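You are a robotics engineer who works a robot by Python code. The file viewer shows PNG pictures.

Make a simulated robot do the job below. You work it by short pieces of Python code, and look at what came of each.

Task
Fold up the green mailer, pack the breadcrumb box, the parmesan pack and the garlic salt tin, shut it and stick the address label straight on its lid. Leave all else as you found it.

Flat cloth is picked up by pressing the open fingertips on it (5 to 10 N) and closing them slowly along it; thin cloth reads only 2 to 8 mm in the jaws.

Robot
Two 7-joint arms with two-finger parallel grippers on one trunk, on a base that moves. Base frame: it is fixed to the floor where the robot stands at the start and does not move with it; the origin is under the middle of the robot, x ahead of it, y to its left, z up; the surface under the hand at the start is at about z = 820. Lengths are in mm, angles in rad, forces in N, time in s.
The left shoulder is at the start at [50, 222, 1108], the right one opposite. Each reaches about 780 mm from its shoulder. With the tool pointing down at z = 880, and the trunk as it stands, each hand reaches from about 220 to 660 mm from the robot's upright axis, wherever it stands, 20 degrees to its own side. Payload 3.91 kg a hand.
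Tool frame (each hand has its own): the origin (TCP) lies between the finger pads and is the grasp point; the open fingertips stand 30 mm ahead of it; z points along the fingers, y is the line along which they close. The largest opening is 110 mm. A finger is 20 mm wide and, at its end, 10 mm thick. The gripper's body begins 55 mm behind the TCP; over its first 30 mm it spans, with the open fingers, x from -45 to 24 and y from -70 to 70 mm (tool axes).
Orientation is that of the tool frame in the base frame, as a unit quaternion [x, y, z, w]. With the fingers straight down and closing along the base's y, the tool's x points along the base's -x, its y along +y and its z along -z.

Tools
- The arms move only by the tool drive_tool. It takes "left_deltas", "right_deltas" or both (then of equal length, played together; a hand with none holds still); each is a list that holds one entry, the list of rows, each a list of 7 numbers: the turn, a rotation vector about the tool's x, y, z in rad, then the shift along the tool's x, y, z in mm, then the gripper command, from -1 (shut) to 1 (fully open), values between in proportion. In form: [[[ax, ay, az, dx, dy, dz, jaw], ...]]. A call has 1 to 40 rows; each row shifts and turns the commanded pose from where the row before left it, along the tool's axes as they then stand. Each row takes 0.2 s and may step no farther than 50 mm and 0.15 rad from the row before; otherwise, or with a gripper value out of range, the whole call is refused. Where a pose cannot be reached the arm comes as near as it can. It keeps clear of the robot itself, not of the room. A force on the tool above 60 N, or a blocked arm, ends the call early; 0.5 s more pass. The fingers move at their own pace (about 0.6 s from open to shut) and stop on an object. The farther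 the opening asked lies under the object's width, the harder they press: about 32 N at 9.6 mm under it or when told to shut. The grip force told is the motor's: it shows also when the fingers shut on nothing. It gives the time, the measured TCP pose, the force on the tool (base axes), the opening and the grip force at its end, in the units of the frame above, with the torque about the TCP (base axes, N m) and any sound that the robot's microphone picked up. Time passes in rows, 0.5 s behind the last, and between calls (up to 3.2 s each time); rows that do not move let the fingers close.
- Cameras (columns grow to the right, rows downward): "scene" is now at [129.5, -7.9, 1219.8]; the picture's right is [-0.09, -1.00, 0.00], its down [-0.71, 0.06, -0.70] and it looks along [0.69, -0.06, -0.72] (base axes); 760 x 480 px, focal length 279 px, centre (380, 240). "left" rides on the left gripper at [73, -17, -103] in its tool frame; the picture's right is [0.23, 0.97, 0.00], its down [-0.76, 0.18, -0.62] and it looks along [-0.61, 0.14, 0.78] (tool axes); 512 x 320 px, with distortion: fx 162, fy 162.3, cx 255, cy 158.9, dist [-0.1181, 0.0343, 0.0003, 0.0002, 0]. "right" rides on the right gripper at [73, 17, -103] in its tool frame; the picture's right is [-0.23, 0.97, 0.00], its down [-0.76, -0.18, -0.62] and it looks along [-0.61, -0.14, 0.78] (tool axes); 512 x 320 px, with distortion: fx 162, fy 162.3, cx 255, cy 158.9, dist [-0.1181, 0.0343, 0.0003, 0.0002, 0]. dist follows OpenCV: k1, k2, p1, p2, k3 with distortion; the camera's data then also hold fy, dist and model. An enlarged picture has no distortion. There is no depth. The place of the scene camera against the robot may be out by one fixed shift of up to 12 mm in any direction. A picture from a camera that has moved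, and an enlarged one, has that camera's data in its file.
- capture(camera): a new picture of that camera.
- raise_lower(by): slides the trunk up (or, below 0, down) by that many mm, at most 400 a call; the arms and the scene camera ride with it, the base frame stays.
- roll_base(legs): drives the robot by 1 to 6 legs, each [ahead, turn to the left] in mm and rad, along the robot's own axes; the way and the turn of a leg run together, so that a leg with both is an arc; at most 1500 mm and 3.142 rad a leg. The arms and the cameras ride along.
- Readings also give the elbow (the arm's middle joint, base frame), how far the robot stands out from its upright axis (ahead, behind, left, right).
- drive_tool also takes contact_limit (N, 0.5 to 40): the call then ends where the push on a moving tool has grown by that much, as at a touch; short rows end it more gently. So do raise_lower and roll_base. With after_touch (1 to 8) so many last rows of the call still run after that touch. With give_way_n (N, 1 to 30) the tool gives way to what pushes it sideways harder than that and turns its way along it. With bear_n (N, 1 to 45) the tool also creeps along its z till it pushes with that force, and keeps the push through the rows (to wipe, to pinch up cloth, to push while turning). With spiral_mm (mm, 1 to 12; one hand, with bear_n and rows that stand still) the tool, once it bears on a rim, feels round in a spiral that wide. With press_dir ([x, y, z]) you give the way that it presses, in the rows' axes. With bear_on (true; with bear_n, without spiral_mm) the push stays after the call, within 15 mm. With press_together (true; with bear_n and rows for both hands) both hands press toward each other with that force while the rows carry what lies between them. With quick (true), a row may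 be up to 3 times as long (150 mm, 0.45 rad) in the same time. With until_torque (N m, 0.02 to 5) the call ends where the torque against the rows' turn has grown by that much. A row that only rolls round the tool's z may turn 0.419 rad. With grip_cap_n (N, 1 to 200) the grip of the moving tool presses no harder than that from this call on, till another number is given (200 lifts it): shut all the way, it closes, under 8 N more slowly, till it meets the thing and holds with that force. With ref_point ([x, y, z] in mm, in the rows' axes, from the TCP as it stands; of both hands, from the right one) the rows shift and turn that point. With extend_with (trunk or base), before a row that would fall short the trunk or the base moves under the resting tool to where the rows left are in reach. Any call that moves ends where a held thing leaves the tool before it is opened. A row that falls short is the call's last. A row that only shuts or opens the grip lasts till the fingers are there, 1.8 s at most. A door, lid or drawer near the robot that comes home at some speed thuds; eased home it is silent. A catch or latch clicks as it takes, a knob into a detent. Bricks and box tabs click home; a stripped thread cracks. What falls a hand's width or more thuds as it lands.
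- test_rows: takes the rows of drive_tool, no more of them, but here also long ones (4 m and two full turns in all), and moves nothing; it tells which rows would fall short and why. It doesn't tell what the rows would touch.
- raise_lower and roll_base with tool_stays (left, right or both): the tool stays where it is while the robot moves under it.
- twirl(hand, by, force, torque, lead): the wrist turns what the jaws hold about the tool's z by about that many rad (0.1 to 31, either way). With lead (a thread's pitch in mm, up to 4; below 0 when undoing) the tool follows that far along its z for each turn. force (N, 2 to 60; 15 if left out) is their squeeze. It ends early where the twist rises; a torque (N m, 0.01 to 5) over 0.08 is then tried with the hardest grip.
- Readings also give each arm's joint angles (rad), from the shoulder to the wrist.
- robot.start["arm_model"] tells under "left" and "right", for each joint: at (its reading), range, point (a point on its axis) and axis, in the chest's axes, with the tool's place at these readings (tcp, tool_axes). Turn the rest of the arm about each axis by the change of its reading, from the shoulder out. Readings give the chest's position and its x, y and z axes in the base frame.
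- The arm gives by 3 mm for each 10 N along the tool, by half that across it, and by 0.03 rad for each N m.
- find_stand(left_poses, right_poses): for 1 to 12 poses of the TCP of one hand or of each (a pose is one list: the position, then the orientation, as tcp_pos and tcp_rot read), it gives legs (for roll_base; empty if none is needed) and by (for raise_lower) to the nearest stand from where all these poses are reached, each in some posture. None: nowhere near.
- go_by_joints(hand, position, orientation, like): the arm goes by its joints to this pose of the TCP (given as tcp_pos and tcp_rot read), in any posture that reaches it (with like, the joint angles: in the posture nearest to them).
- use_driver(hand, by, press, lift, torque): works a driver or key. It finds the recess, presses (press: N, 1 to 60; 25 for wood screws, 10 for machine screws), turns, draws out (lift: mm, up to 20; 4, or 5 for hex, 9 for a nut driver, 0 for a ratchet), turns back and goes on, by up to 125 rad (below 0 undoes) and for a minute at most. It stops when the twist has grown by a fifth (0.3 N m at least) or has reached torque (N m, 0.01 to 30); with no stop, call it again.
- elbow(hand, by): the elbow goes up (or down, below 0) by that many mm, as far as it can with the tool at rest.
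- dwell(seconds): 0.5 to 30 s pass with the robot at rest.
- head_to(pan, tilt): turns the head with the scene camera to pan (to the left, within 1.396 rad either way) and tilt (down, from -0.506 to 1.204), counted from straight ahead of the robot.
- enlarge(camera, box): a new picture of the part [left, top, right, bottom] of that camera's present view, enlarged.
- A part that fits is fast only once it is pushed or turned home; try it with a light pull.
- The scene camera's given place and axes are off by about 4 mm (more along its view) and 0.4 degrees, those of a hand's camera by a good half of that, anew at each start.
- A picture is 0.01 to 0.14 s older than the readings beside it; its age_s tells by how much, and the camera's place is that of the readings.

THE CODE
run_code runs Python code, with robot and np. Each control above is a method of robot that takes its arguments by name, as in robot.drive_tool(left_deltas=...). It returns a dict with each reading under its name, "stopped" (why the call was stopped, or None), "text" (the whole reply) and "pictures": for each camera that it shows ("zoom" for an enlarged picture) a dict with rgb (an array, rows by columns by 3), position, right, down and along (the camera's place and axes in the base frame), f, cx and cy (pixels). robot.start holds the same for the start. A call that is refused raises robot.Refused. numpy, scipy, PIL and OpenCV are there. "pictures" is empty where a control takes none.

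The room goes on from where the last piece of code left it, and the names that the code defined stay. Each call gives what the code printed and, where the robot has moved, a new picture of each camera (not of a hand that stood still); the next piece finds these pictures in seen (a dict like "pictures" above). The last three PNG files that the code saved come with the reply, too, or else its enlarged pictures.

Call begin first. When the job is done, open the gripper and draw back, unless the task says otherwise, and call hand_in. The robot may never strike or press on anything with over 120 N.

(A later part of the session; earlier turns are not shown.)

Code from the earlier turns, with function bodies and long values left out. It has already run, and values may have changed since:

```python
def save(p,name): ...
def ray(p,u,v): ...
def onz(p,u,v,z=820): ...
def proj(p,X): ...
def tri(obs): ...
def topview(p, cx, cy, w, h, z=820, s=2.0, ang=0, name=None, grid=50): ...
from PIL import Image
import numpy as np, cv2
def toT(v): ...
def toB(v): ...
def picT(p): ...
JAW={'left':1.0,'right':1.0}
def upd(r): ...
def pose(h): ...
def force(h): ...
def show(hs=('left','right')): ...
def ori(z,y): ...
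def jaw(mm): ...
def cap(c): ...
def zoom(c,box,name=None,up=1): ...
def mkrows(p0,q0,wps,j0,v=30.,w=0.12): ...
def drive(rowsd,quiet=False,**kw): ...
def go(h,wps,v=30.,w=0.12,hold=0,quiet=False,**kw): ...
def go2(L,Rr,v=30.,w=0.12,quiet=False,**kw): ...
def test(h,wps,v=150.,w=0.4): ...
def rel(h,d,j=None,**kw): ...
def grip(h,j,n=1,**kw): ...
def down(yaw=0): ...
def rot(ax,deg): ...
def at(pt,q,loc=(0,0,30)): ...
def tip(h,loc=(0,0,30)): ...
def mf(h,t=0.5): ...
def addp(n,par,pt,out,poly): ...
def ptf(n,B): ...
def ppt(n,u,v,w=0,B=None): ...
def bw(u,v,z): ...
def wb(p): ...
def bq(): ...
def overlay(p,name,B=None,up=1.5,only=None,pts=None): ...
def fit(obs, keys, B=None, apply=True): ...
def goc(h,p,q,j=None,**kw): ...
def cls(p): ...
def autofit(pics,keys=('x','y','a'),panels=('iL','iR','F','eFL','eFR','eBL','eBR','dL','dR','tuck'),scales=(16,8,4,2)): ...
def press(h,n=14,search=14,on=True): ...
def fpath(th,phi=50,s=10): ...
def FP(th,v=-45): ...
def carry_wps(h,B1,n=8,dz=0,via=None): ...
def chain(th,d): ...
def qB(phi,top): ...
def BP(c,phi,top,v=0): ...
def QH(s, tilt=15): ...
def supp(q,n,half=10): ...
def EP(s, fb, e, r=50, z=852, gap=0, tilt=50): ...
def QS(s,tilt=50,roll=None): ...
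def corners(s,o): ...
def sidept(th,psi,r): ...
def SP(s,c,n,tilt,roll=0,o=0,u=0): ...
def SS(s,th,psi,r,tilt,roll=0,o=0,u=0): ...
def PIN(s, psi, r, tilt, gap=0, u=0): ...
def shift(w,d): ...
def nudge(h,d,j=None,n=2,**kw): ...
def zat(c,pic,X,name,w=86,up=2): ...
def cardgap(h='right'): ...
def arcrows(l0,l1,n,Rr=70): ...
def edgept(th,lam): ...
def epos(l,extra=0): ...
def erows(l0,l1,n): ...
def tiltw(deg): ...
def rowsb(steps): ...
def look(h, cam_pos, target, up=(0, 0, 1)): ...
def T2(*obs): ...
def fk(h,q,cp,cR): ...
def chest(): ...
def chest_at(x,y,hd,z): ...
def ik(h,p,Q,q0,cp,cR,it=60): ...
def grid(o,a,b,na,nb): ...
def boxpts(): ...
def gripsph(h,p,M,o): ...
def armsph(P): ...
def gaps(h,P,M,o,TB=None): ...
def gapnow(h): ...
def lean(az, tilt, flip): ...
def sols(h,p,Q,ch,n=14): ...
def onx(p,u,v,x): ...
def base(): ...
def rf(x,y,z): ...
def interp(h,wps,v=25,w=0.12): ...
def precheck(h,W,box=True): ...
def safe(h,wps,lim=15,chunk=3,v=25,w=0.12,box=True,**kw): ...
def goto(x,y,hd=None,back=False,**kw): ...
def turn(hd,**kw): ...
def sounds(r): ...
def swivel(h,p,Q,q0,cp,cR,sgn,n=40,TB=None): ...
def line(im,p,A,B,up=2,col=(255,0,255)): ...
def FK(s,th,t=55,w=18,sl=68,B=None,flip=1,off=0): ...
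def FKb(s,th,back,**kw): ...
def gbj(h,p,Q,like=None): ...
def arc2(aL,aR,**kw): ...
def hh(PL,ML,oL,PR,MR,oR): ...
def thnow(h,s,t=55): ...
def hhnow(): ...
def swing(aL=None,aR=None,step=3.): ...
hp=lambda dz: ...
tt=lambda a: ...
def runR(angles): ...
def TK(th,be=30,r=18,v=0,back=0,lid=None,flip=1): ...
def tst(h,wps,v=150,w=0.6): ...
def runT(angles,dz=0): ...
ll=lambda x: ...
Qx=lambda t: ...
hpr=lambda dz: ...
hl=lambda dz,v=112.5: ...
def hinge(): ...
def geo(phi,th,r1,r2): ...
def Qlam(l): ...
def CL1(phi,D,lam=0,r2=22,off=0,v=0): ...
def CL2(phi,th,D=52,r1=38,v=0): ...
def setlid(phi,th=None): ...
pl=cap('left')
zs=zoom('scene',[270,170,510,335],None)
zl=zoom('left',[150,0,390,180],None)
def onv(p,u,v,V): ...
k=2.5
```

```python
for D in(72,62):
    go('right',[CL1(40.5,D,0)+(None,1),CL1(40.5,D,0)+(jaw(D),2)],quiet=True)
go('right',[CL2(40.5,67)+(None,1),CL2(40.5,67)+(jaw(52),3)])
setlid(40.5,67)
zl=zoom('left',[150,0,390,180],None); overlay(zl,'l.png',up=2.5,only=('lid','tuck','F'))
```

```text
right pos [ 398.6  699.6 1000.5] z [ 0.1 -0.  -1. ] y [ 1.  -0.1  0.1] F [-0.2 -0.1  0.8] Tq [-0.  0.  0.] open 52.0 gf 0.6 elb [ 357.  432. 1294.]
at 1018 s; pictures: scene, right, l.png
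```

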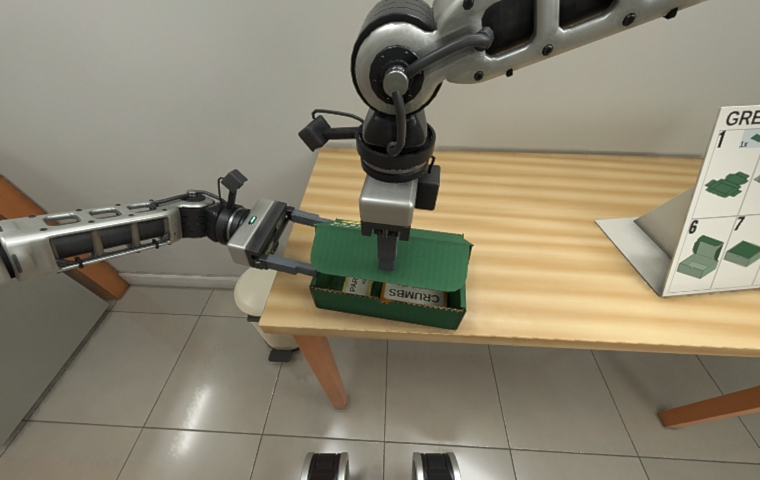

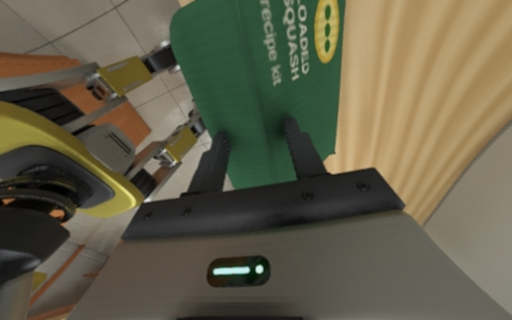

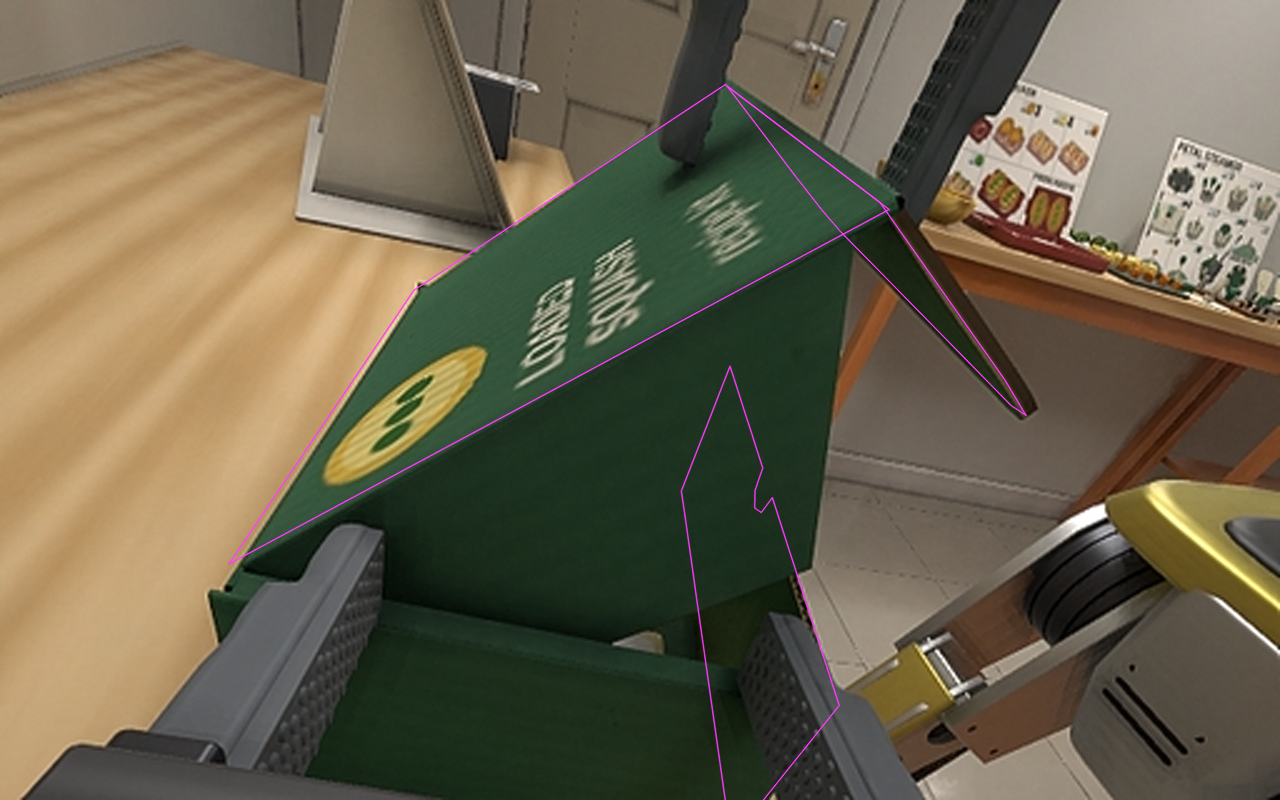

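```python
path=[(float(np.interp(t,[67,88,104],[40.5,38.5,33])),float(t)) for t in np.arange(70,105,2.)]
r=go('right',[CL2(f,t)+(None,1) for f,t in path],contact_limit=12)
setlid(*path[-1]); show('left'); print(path[-1])
zl=zoom('left',[150,0,390,180],None); overlay(zl,'l.png',up=2.5,only=('lid','tuck','F'))
zs=zoom('scene',[270,190,510,342],None); overlay(zs,'s.png',up=1.7,only=('lid','tuck','F'))
```

```text
right pos [401.6 699.2 970.5] z [ 0.3 -0.  -1. ] y [ 1.  -0.1  0.3] F [-3.6  1.8  3. ] Tq [ 0.   0.2 -0. ] open 52.4 gf 1.4 elb [ 353.  462. 1305.]
left pos [456.7 832.8 905.7] z [-0.1 -1.  -0.2] y [-1.   0.1 -0. ] F [ 0.3  2.  13.8] Tq [-0.3  0.2 -0. ] open 86.5 gf 0.0 elb [ 253. 1146. 1063.]
(33.0, 104.0)
at 1022 s; pictures: scene, right, l.png, s.png
```

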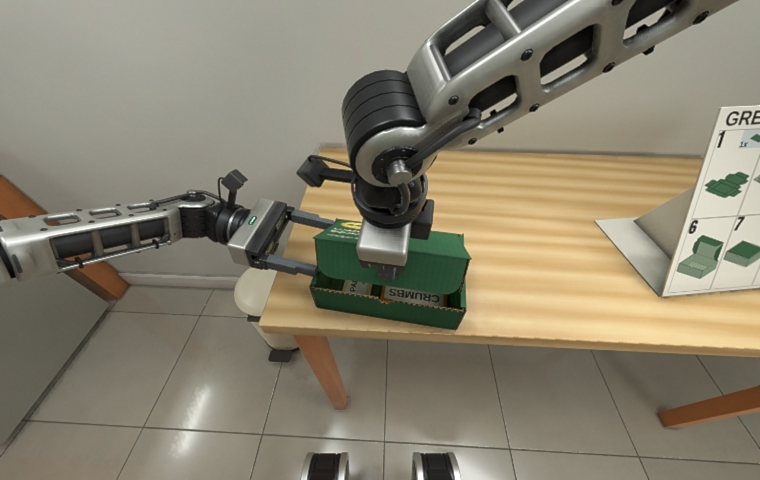

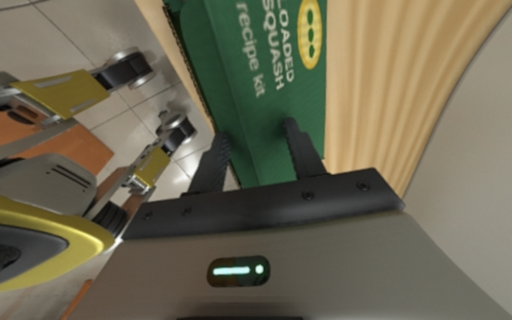

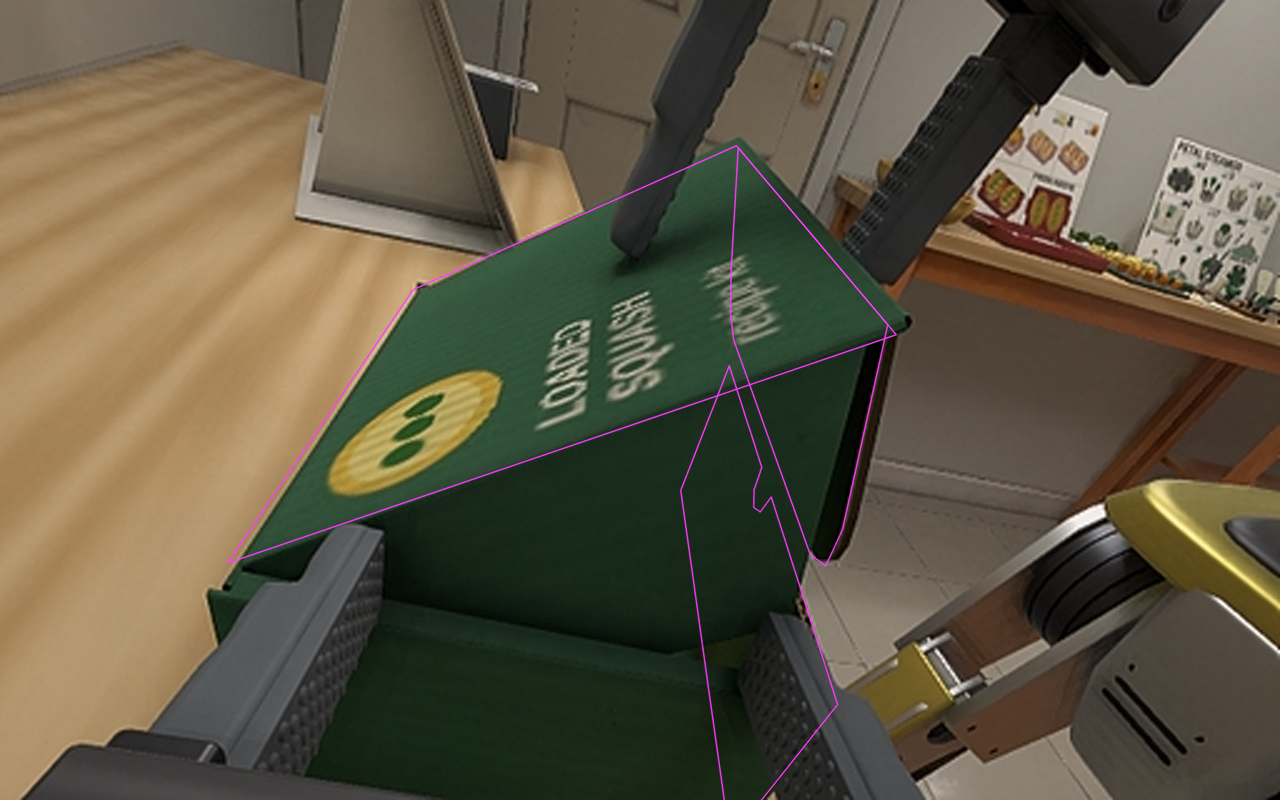

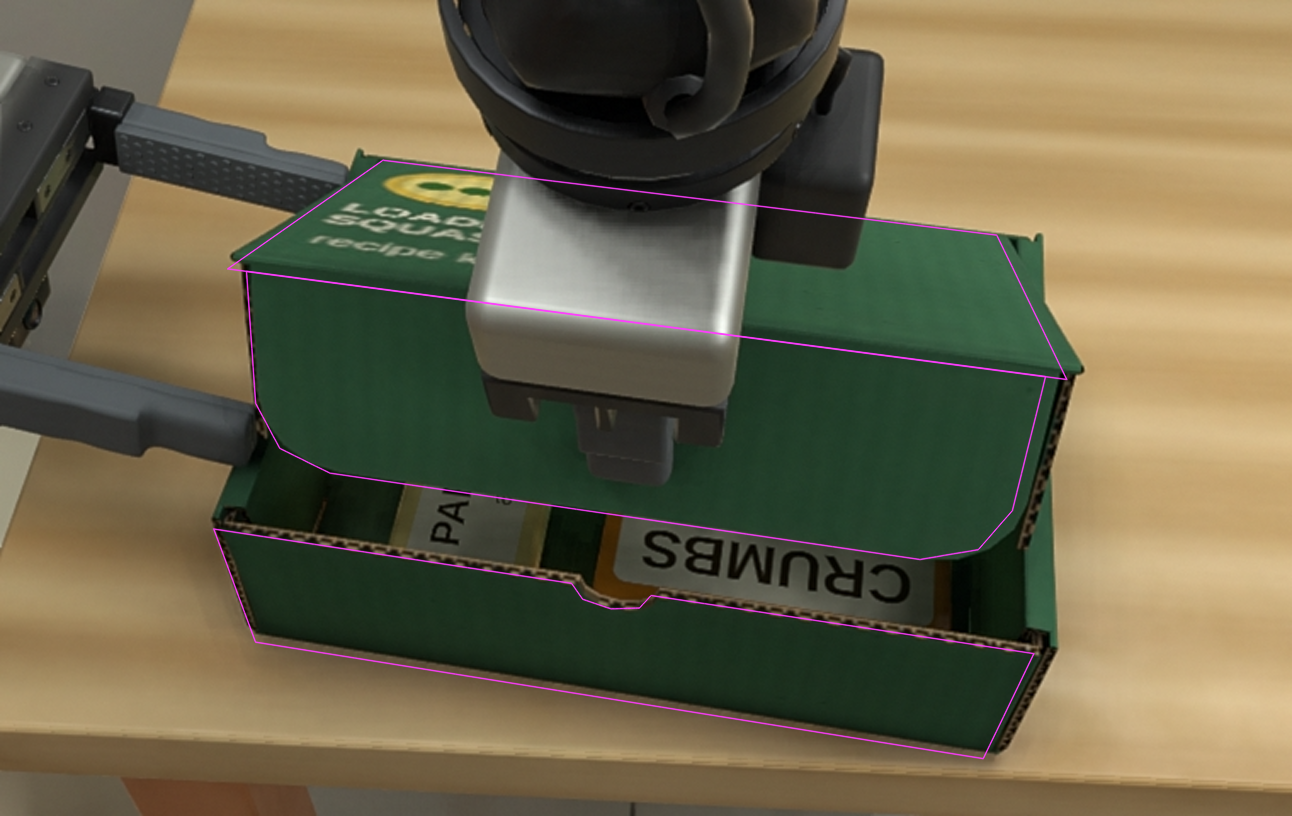

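```python
C=onv(zl,904/2.5,325/2.5,104); Tp=onv(zl,825/2.5,559/2.5,82); print(C,Tp,np.linalg.norm(Tp-[76.2,888.7]), np.degrees(np.arctan2(C[1]-888.7,76.2-C[0])))
r=go('right',[CL2(f,105)+(None,1) for f in np.arange(32,26.9,-1.)],contact_limit=4)
setlid(27,105)
zl=zoom('left',[250,50,350,190],None); overlay(zl,'l.png',up=2.5,only=('lid','tuck','F'))
zs=zoom('scene',[290,230,490,342],None); Image.fromarray(zs['rgb']).resize((1292,816),Image.LANCZOS).save('s0.png')
zr=zoom('right',[130,0,330,190],'r.png',up=2.5)
```

```text
[-45.5 969.5] [-68.1 910.9] 145.99770546142153 33.58128508689137
right pos [396.3 701.4 954.6] z [ 0.4 -0.  -0.9] y [ 0.9 -0.1  0.4] F [-2.5 -0.2  2.3] Tq [-0.1  0.1  0. ] open 52.5 gf 2.0 elb [ 352.  484. 1315.]
at 1024 s; pictures: scene, right, l.png, s0.png, r.png
```

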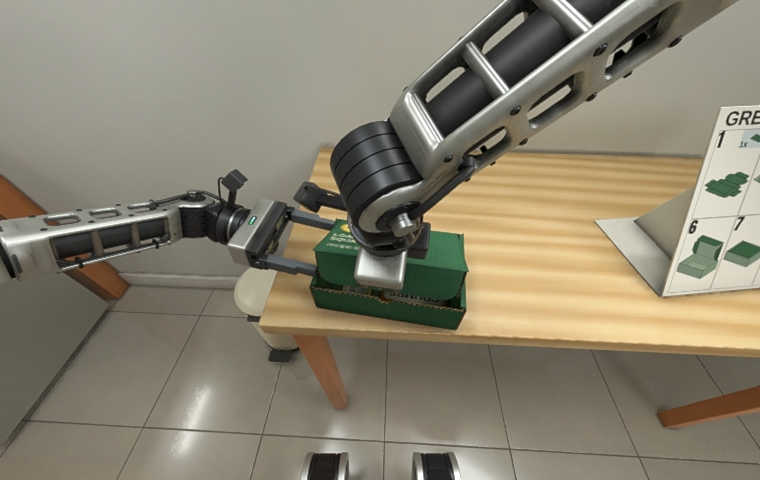

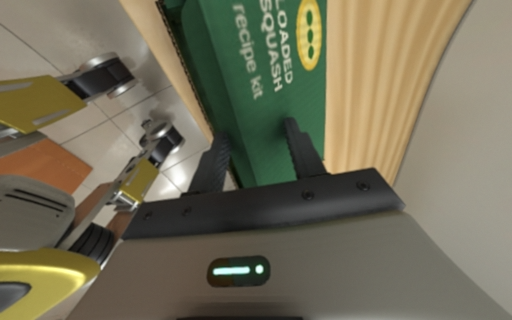

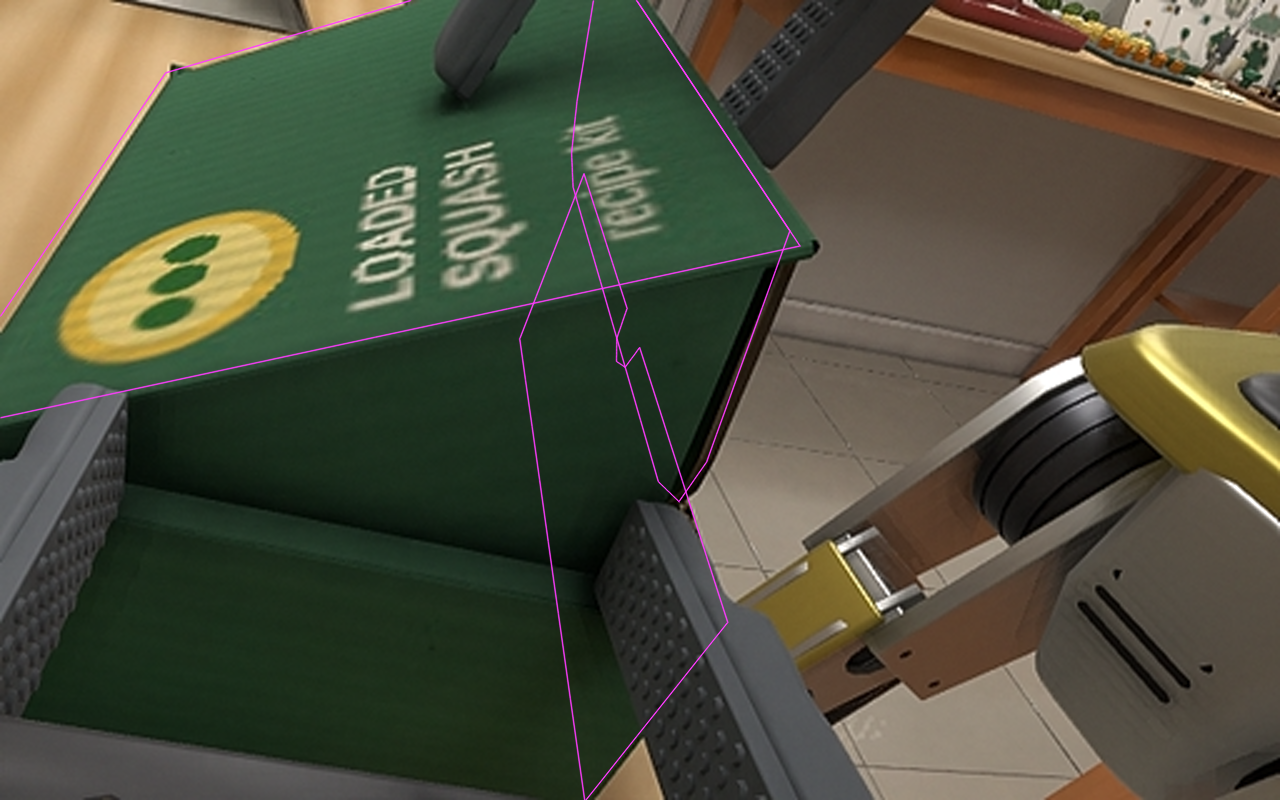

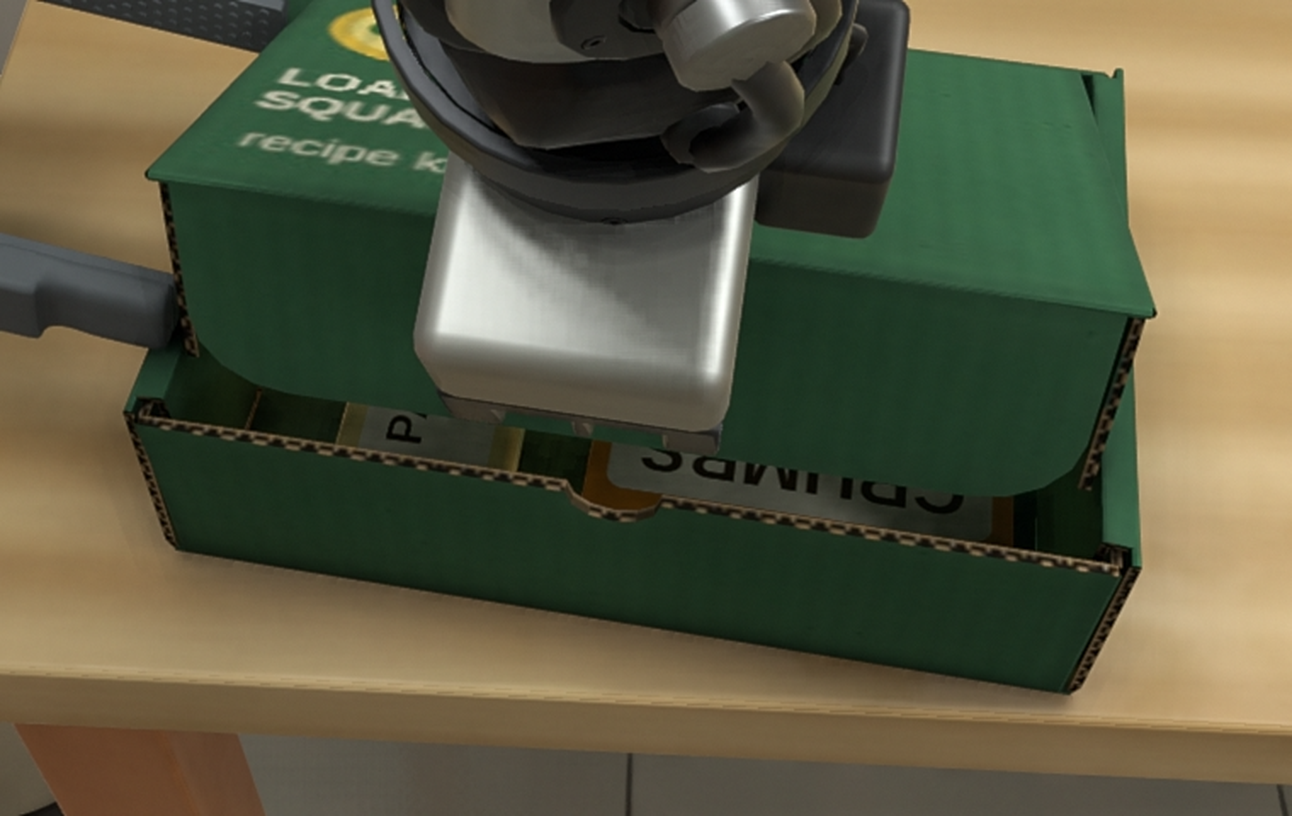

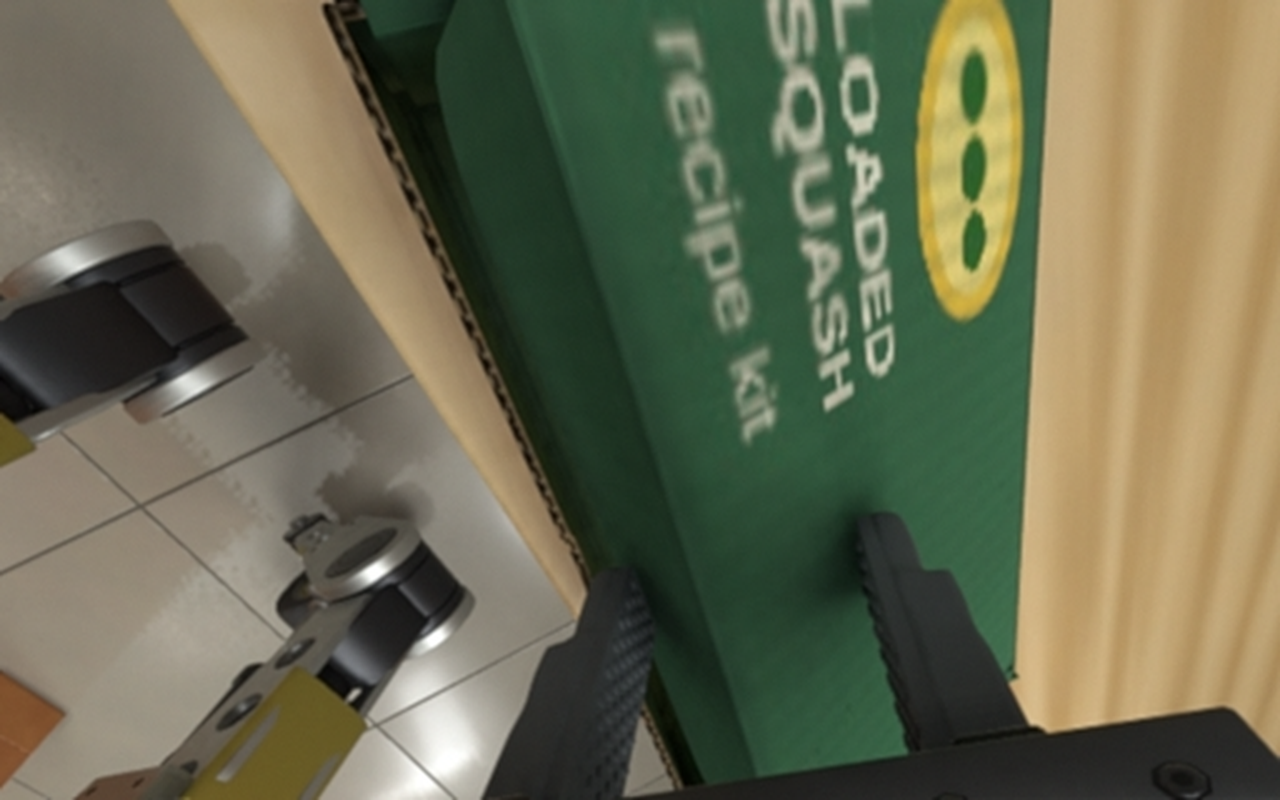

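```python
r=go('right',[CL2(f,104.5)+(None,1) for f in np.arange(26,18.9,-1.)],contact_limit=4)
setlid(19,104.5)
zs=zoom('scene',[290,230,490,342],None); Image.fromarray(zs['rgb']).resize((1292,816),Image.LANCZOS).save('s0.png')
zr=zoom('right',[130,0,330,190],'r.png',up=2.5)
```

```text
right pos [386.  702.  937.7] z [ 0.5 -0.1 -0.9] y [ 0.9 -0.1  0.5] F [-2.5  0.3  1.7] Tq [ 0.1  0.1 -0. ] open 52.3 gf 2.2 elb [ 346.  520. 1310.]
at 1026 s; pictures: scene, right, s0.png, r.png
```

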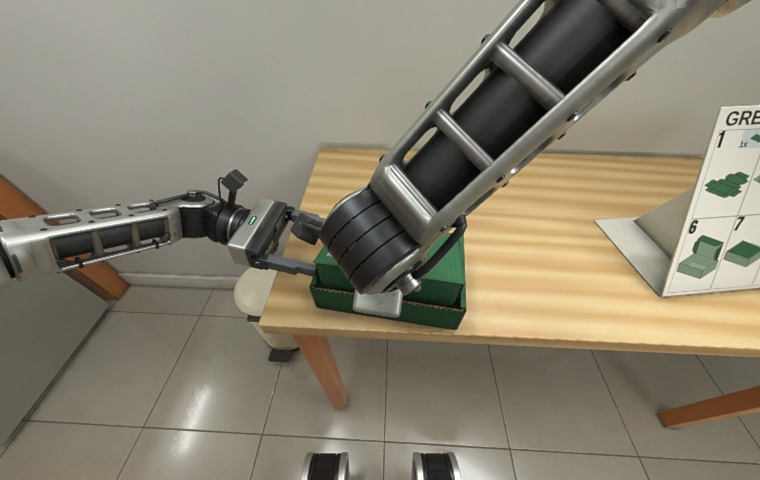

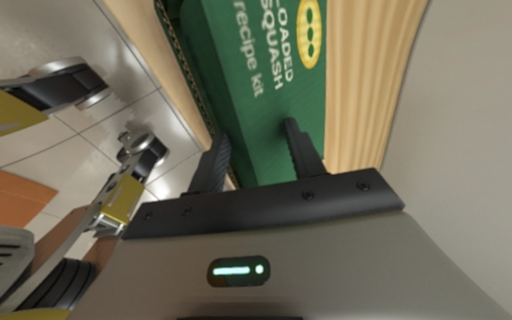

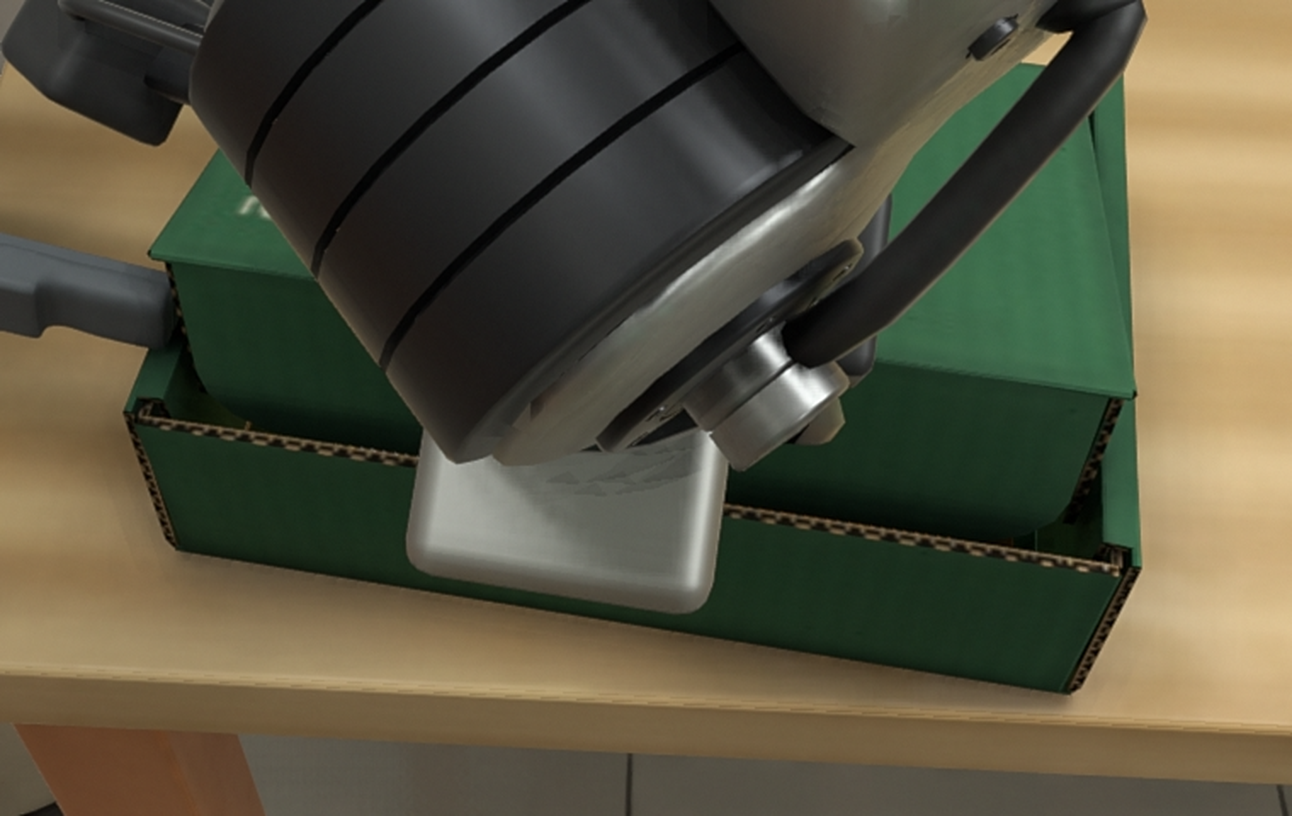

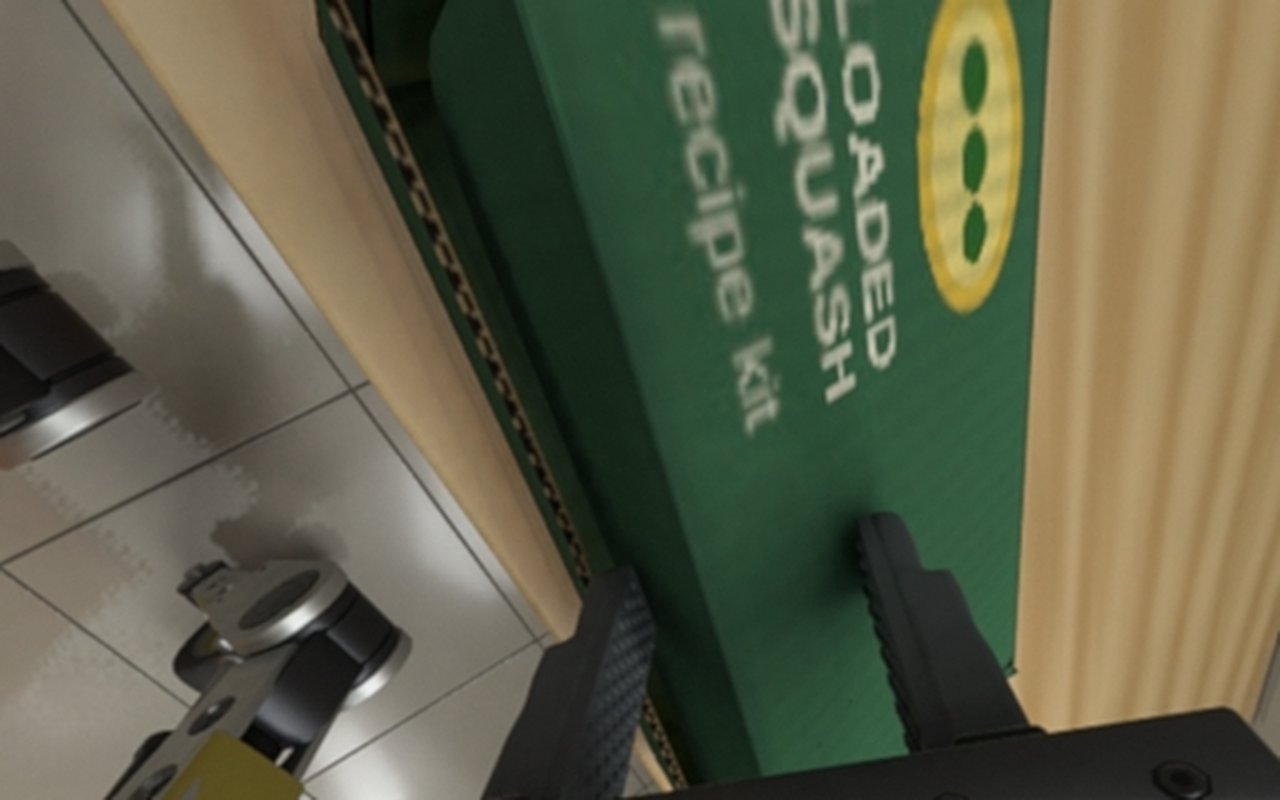

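```python
P2=wb(tip('right',(0,26,30))); print(P2, geo(19,104.5,38,39.5)[2])
w=[CL1(float(np.interp(l,[-8,28],[17,19])),52,l,r2=39.5)+(None,1) for l in np.arange(25,-9,-3.)]
r=go('right',w,quiet=True); show()
r=go('right',[CL1(f,52,-8,r2=39.5)+(None,1) for f in np.arange(16,4.9,-1.)],contact_limit=8)
setlid(5,93); print(mf('right'))
zs=zoom('scene',[290,215,490,342],None); Image.fromarray(zs['rgb']).resize((1292,816),Image.LANCZOS).save('s0.png')
zl=zoom('left',[150,30,350,190],'l.png',up=2.5)
```

```text
[-21.1  -0.1 924.3] [-23.3 925.5]
left pos [457.  832.6 905.7] z [-0.1 -1.  -0.2] y [-1.   0.1 -0. ] F [-0.2  3.1 14.8] Tq [-0.4  0.2 -0. ] open 86.5 gf 0.1 elb [ 252. 1143. 1061.]
right pos [399.1 697.7 955.3] z [-0.1  0.  -1. ] y [ 1.  -0.1 -0.1] F [-0.5 -0.6  0.4] Tq [ 0. -0.  0.] open 51.6 gf 0.2 elb [ 377.  432. 1250.]
right pos [395.  704.6 933.5] z [-0.1  0.  -1. ] y [ 1.  -0.1 -0.1] F [-0.3 -0.4  2.4] Tq [-0.  -0.1  0. ] open 51.6 gf 0.4 elb [ 382.  444. 1242.]
[1.2 0.1 1.9]
at 1032 s; pictures: scene, right, s0.png, l.png
```

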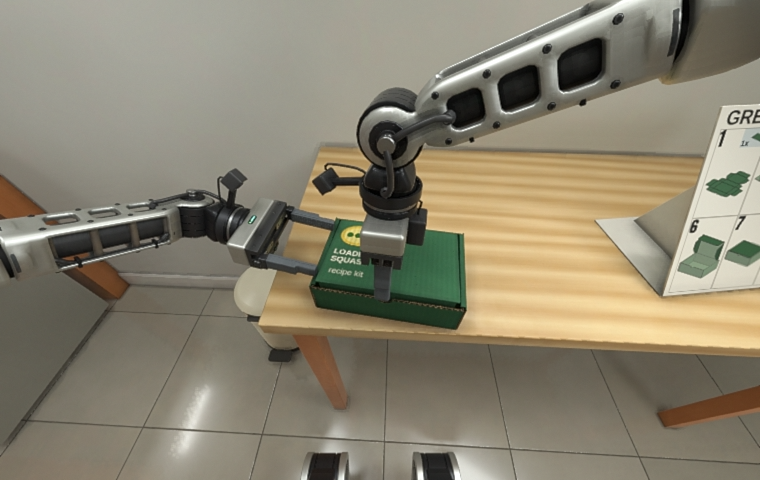

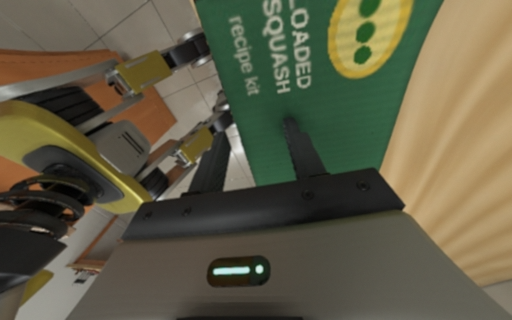

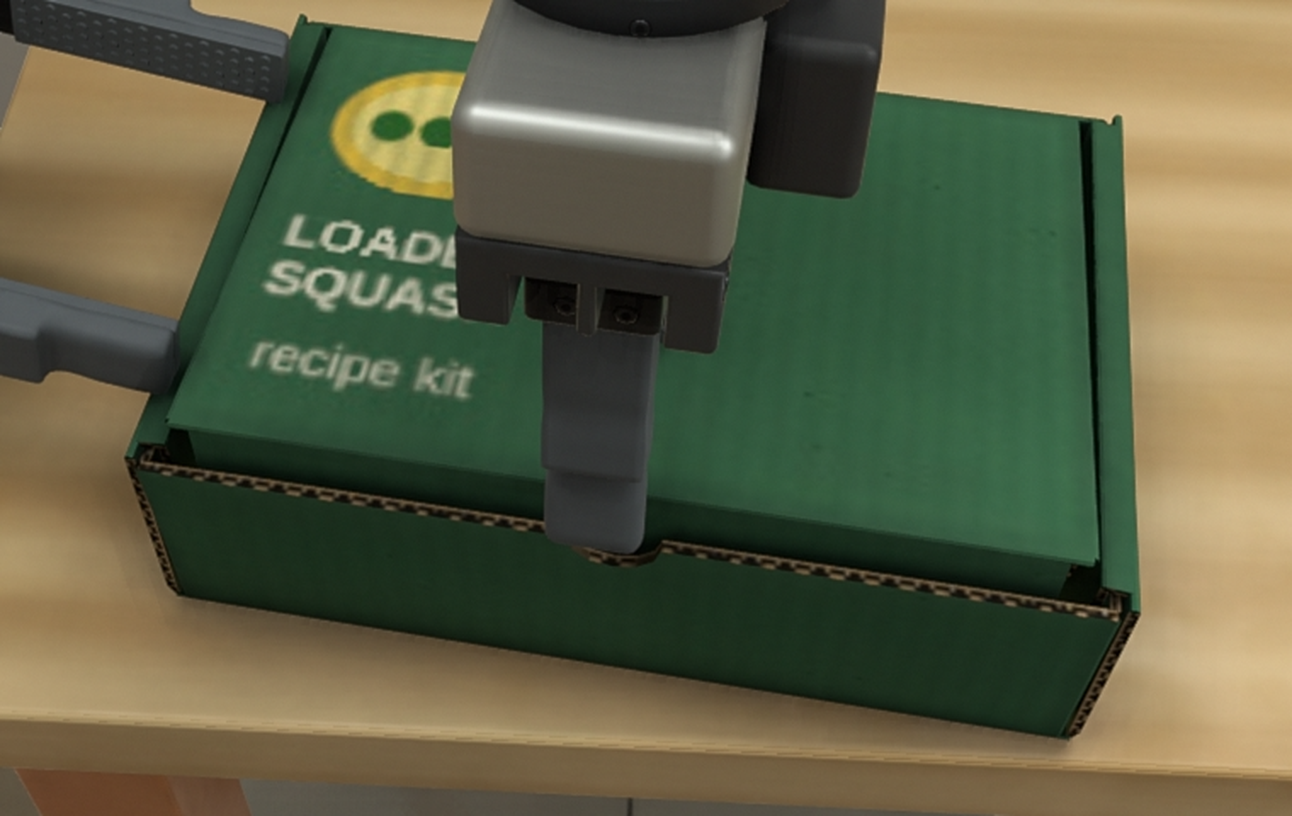

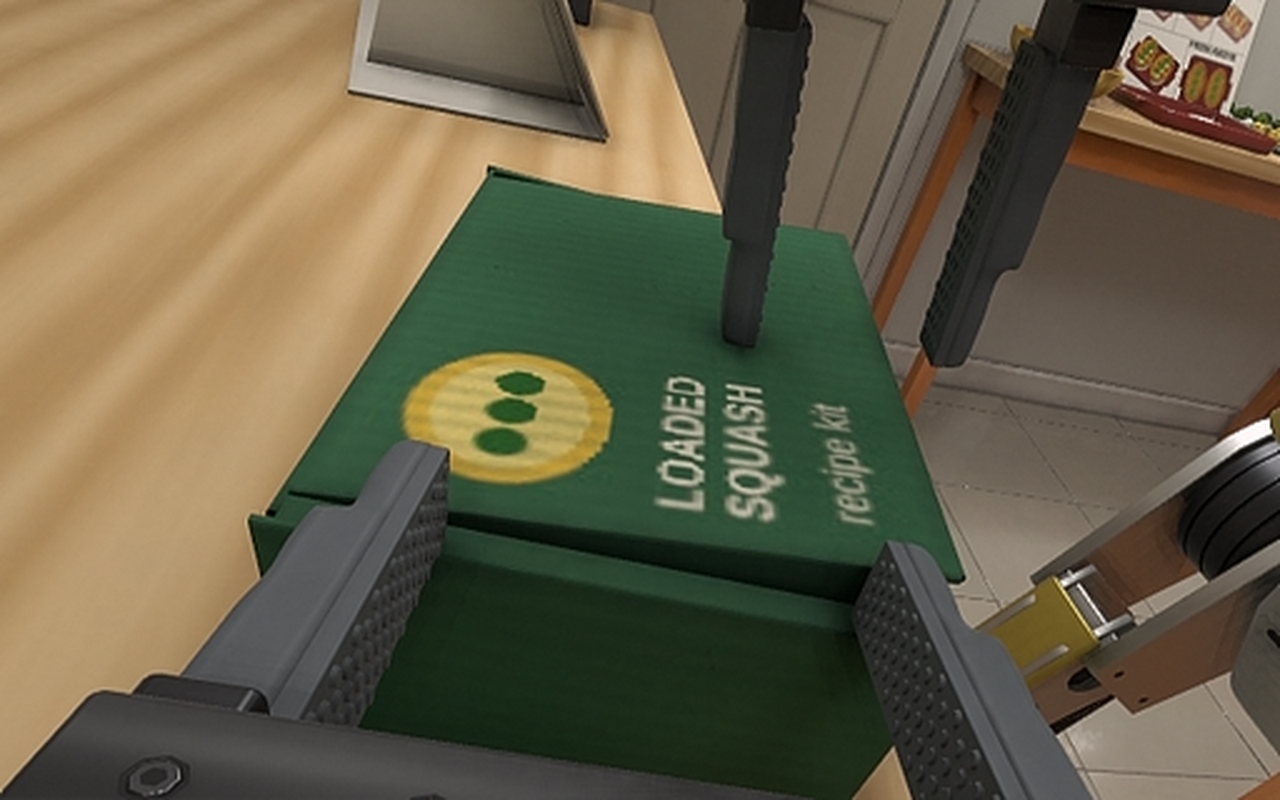

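```python
r=rel('right',[0,0,-18],v=1.5,contact_limit=6)
print(wb(tip('right',(0,28,30))).round(1))
drive({'right':[[0,0,0,0,0,0,JAW['right']]]*10},bear_n=8,press_dir=pose('right')[1].inv().apply([0,0,-1]).tolist())
print(wb(tip('right',(0,28,30))).round(1))
zl0=zoom('left',[150,30,350,190],'l0.png',up=2.5)
rel('right',[0,0,30],v=3)
zl=zoom('left',[150,30,350,190],'l.png',up=2.5)
zs=zoom('scene',[290,215,490,342],None); Image.fromarray(zs['rgb']).resize((1292,816),Image.LANCZOS).save('s0.png')
```

```text
right pos [394.6 705.  922.7] z [-0.1  0.  -1. ] y [ 1.  -0.1 -0.1] F [-0.8 -0.2  2.2] Tq [-0. -0.  0.] open 51.6 gf 0.2 elb [ 384.  446. 1239.]
STOPPED: stopped in row 11 (right hand): the force on the tool changed by as much as was asked; the commanded pose now lies on the row's line, as far along as the tool got
[-26.8   3.7 889.1]
right pos [395.9 703.6 921.3] z [-0.1  0.  -1. ] y [ 1.  -0.1 -0.1] F [-1.2 -0.1  6.7] Tq [-0.1 -0.2 -0. ] open 51.6 gf 0.0 elb [ 385.  447. 1242.]
[-25.1   2.4 887.9]
right pos [394.5 704.2 949.7] z [-0.1  0.  -1. ] y [ 1.  -0.1 -0.1] F [ 0.3 -0.4 -0.1] Tq [ 0.  0. -0.] open 51.6 gf 0.1 elb [ 380.  445. 1252.]
at 1039 s; pictures: scene, right, l0.png, l.png, s0.png
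```

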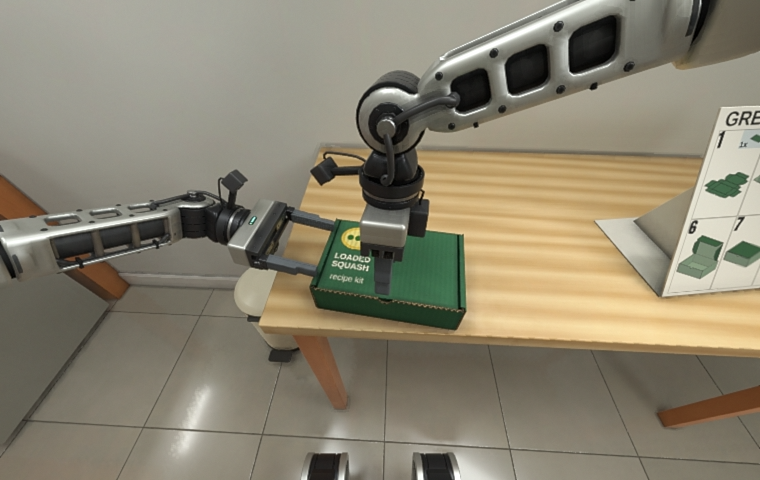

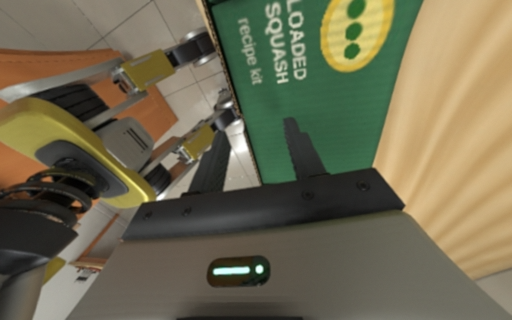

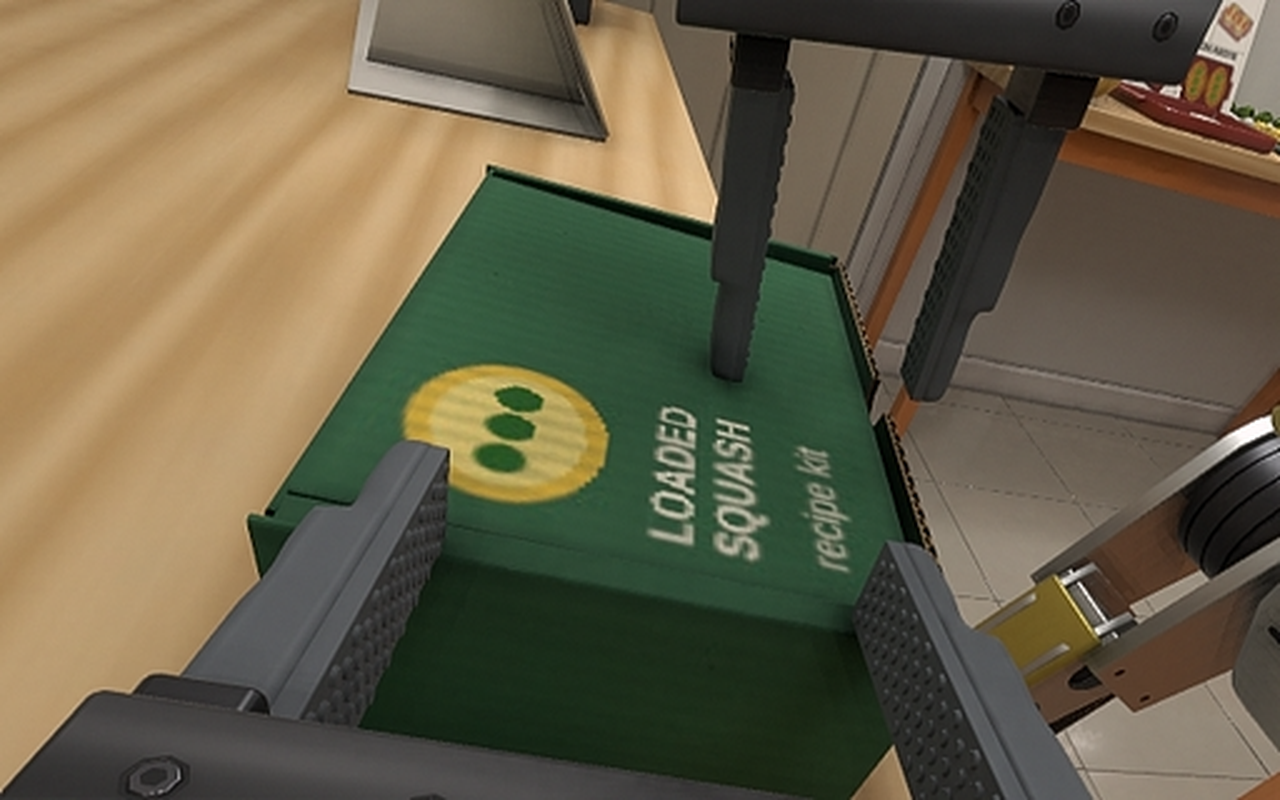

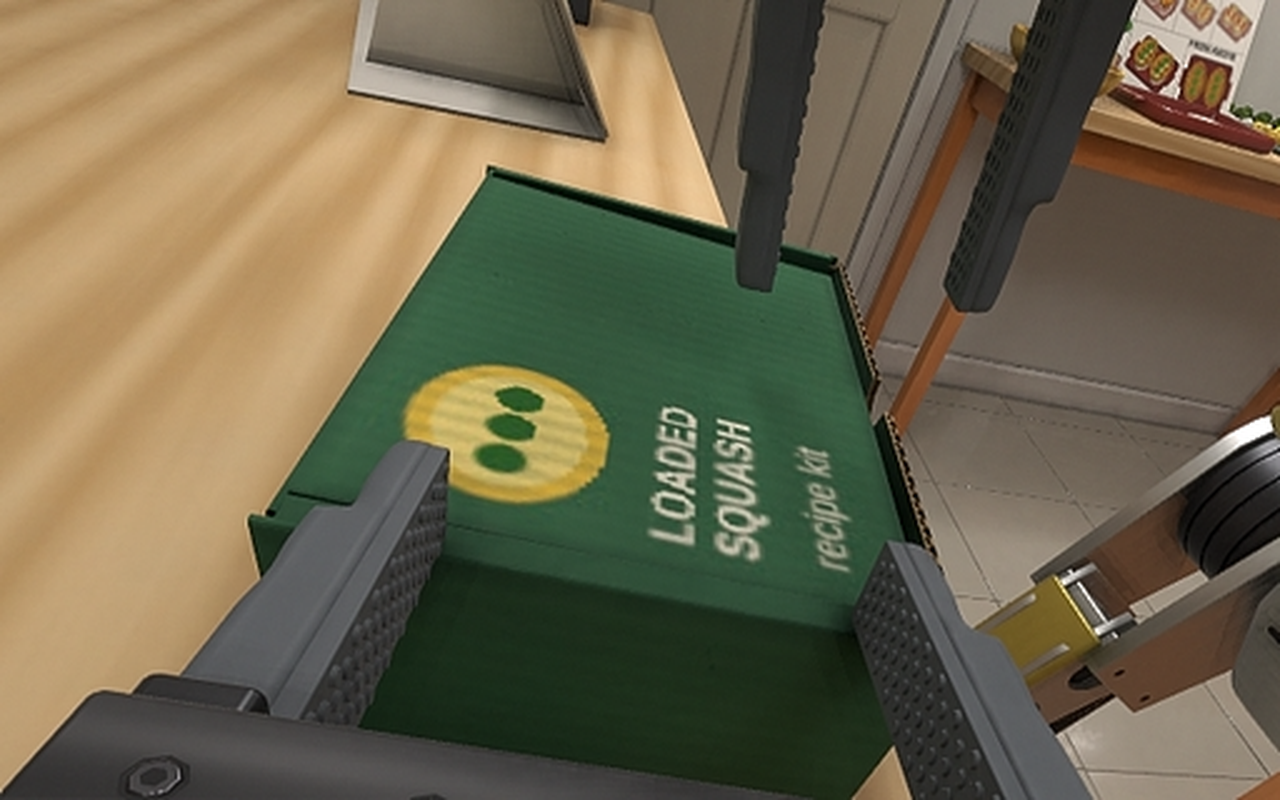

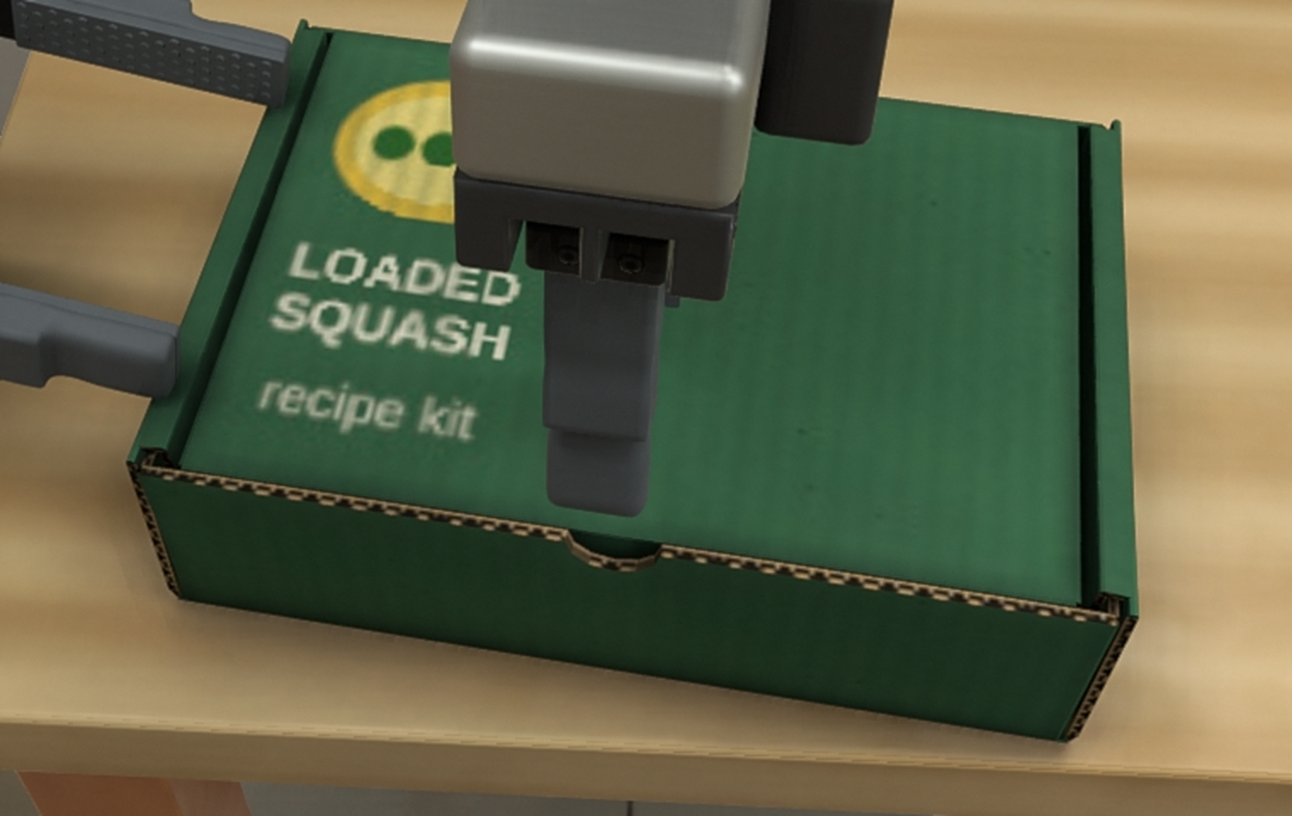

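```python
setlid(-1.3,88)
p,q=pose('left')
go('left',[(p+[0,3,12],q),(p+[0,60,60],q)],v=10,quiet=True)
Qp_=lean(180-4,45,0)
w=[(at(bw(-70,0,985),Qlam(0)),Qlam(0)),(at(bw(-95,0,965),lean(200,20,0)),lean(200,20,0),jaw(100)),(at(bw(-110,0,920),Qp_),Qp_),(at(bw(-100,0,858),Qp_),Qp_)]
print(tst('right',w,v=30,w=0.12),precheck('right',interp('right',w)))
zs=zoom('scene',[290,200,490,342],'s0.png',up=1.5)
```

```text
(30, 'every row is in reach') {'card': 429, 'wall': 438, 'box': 16, 'table': 192}
at 1042 s; pictures: scene, left, s0.png
```

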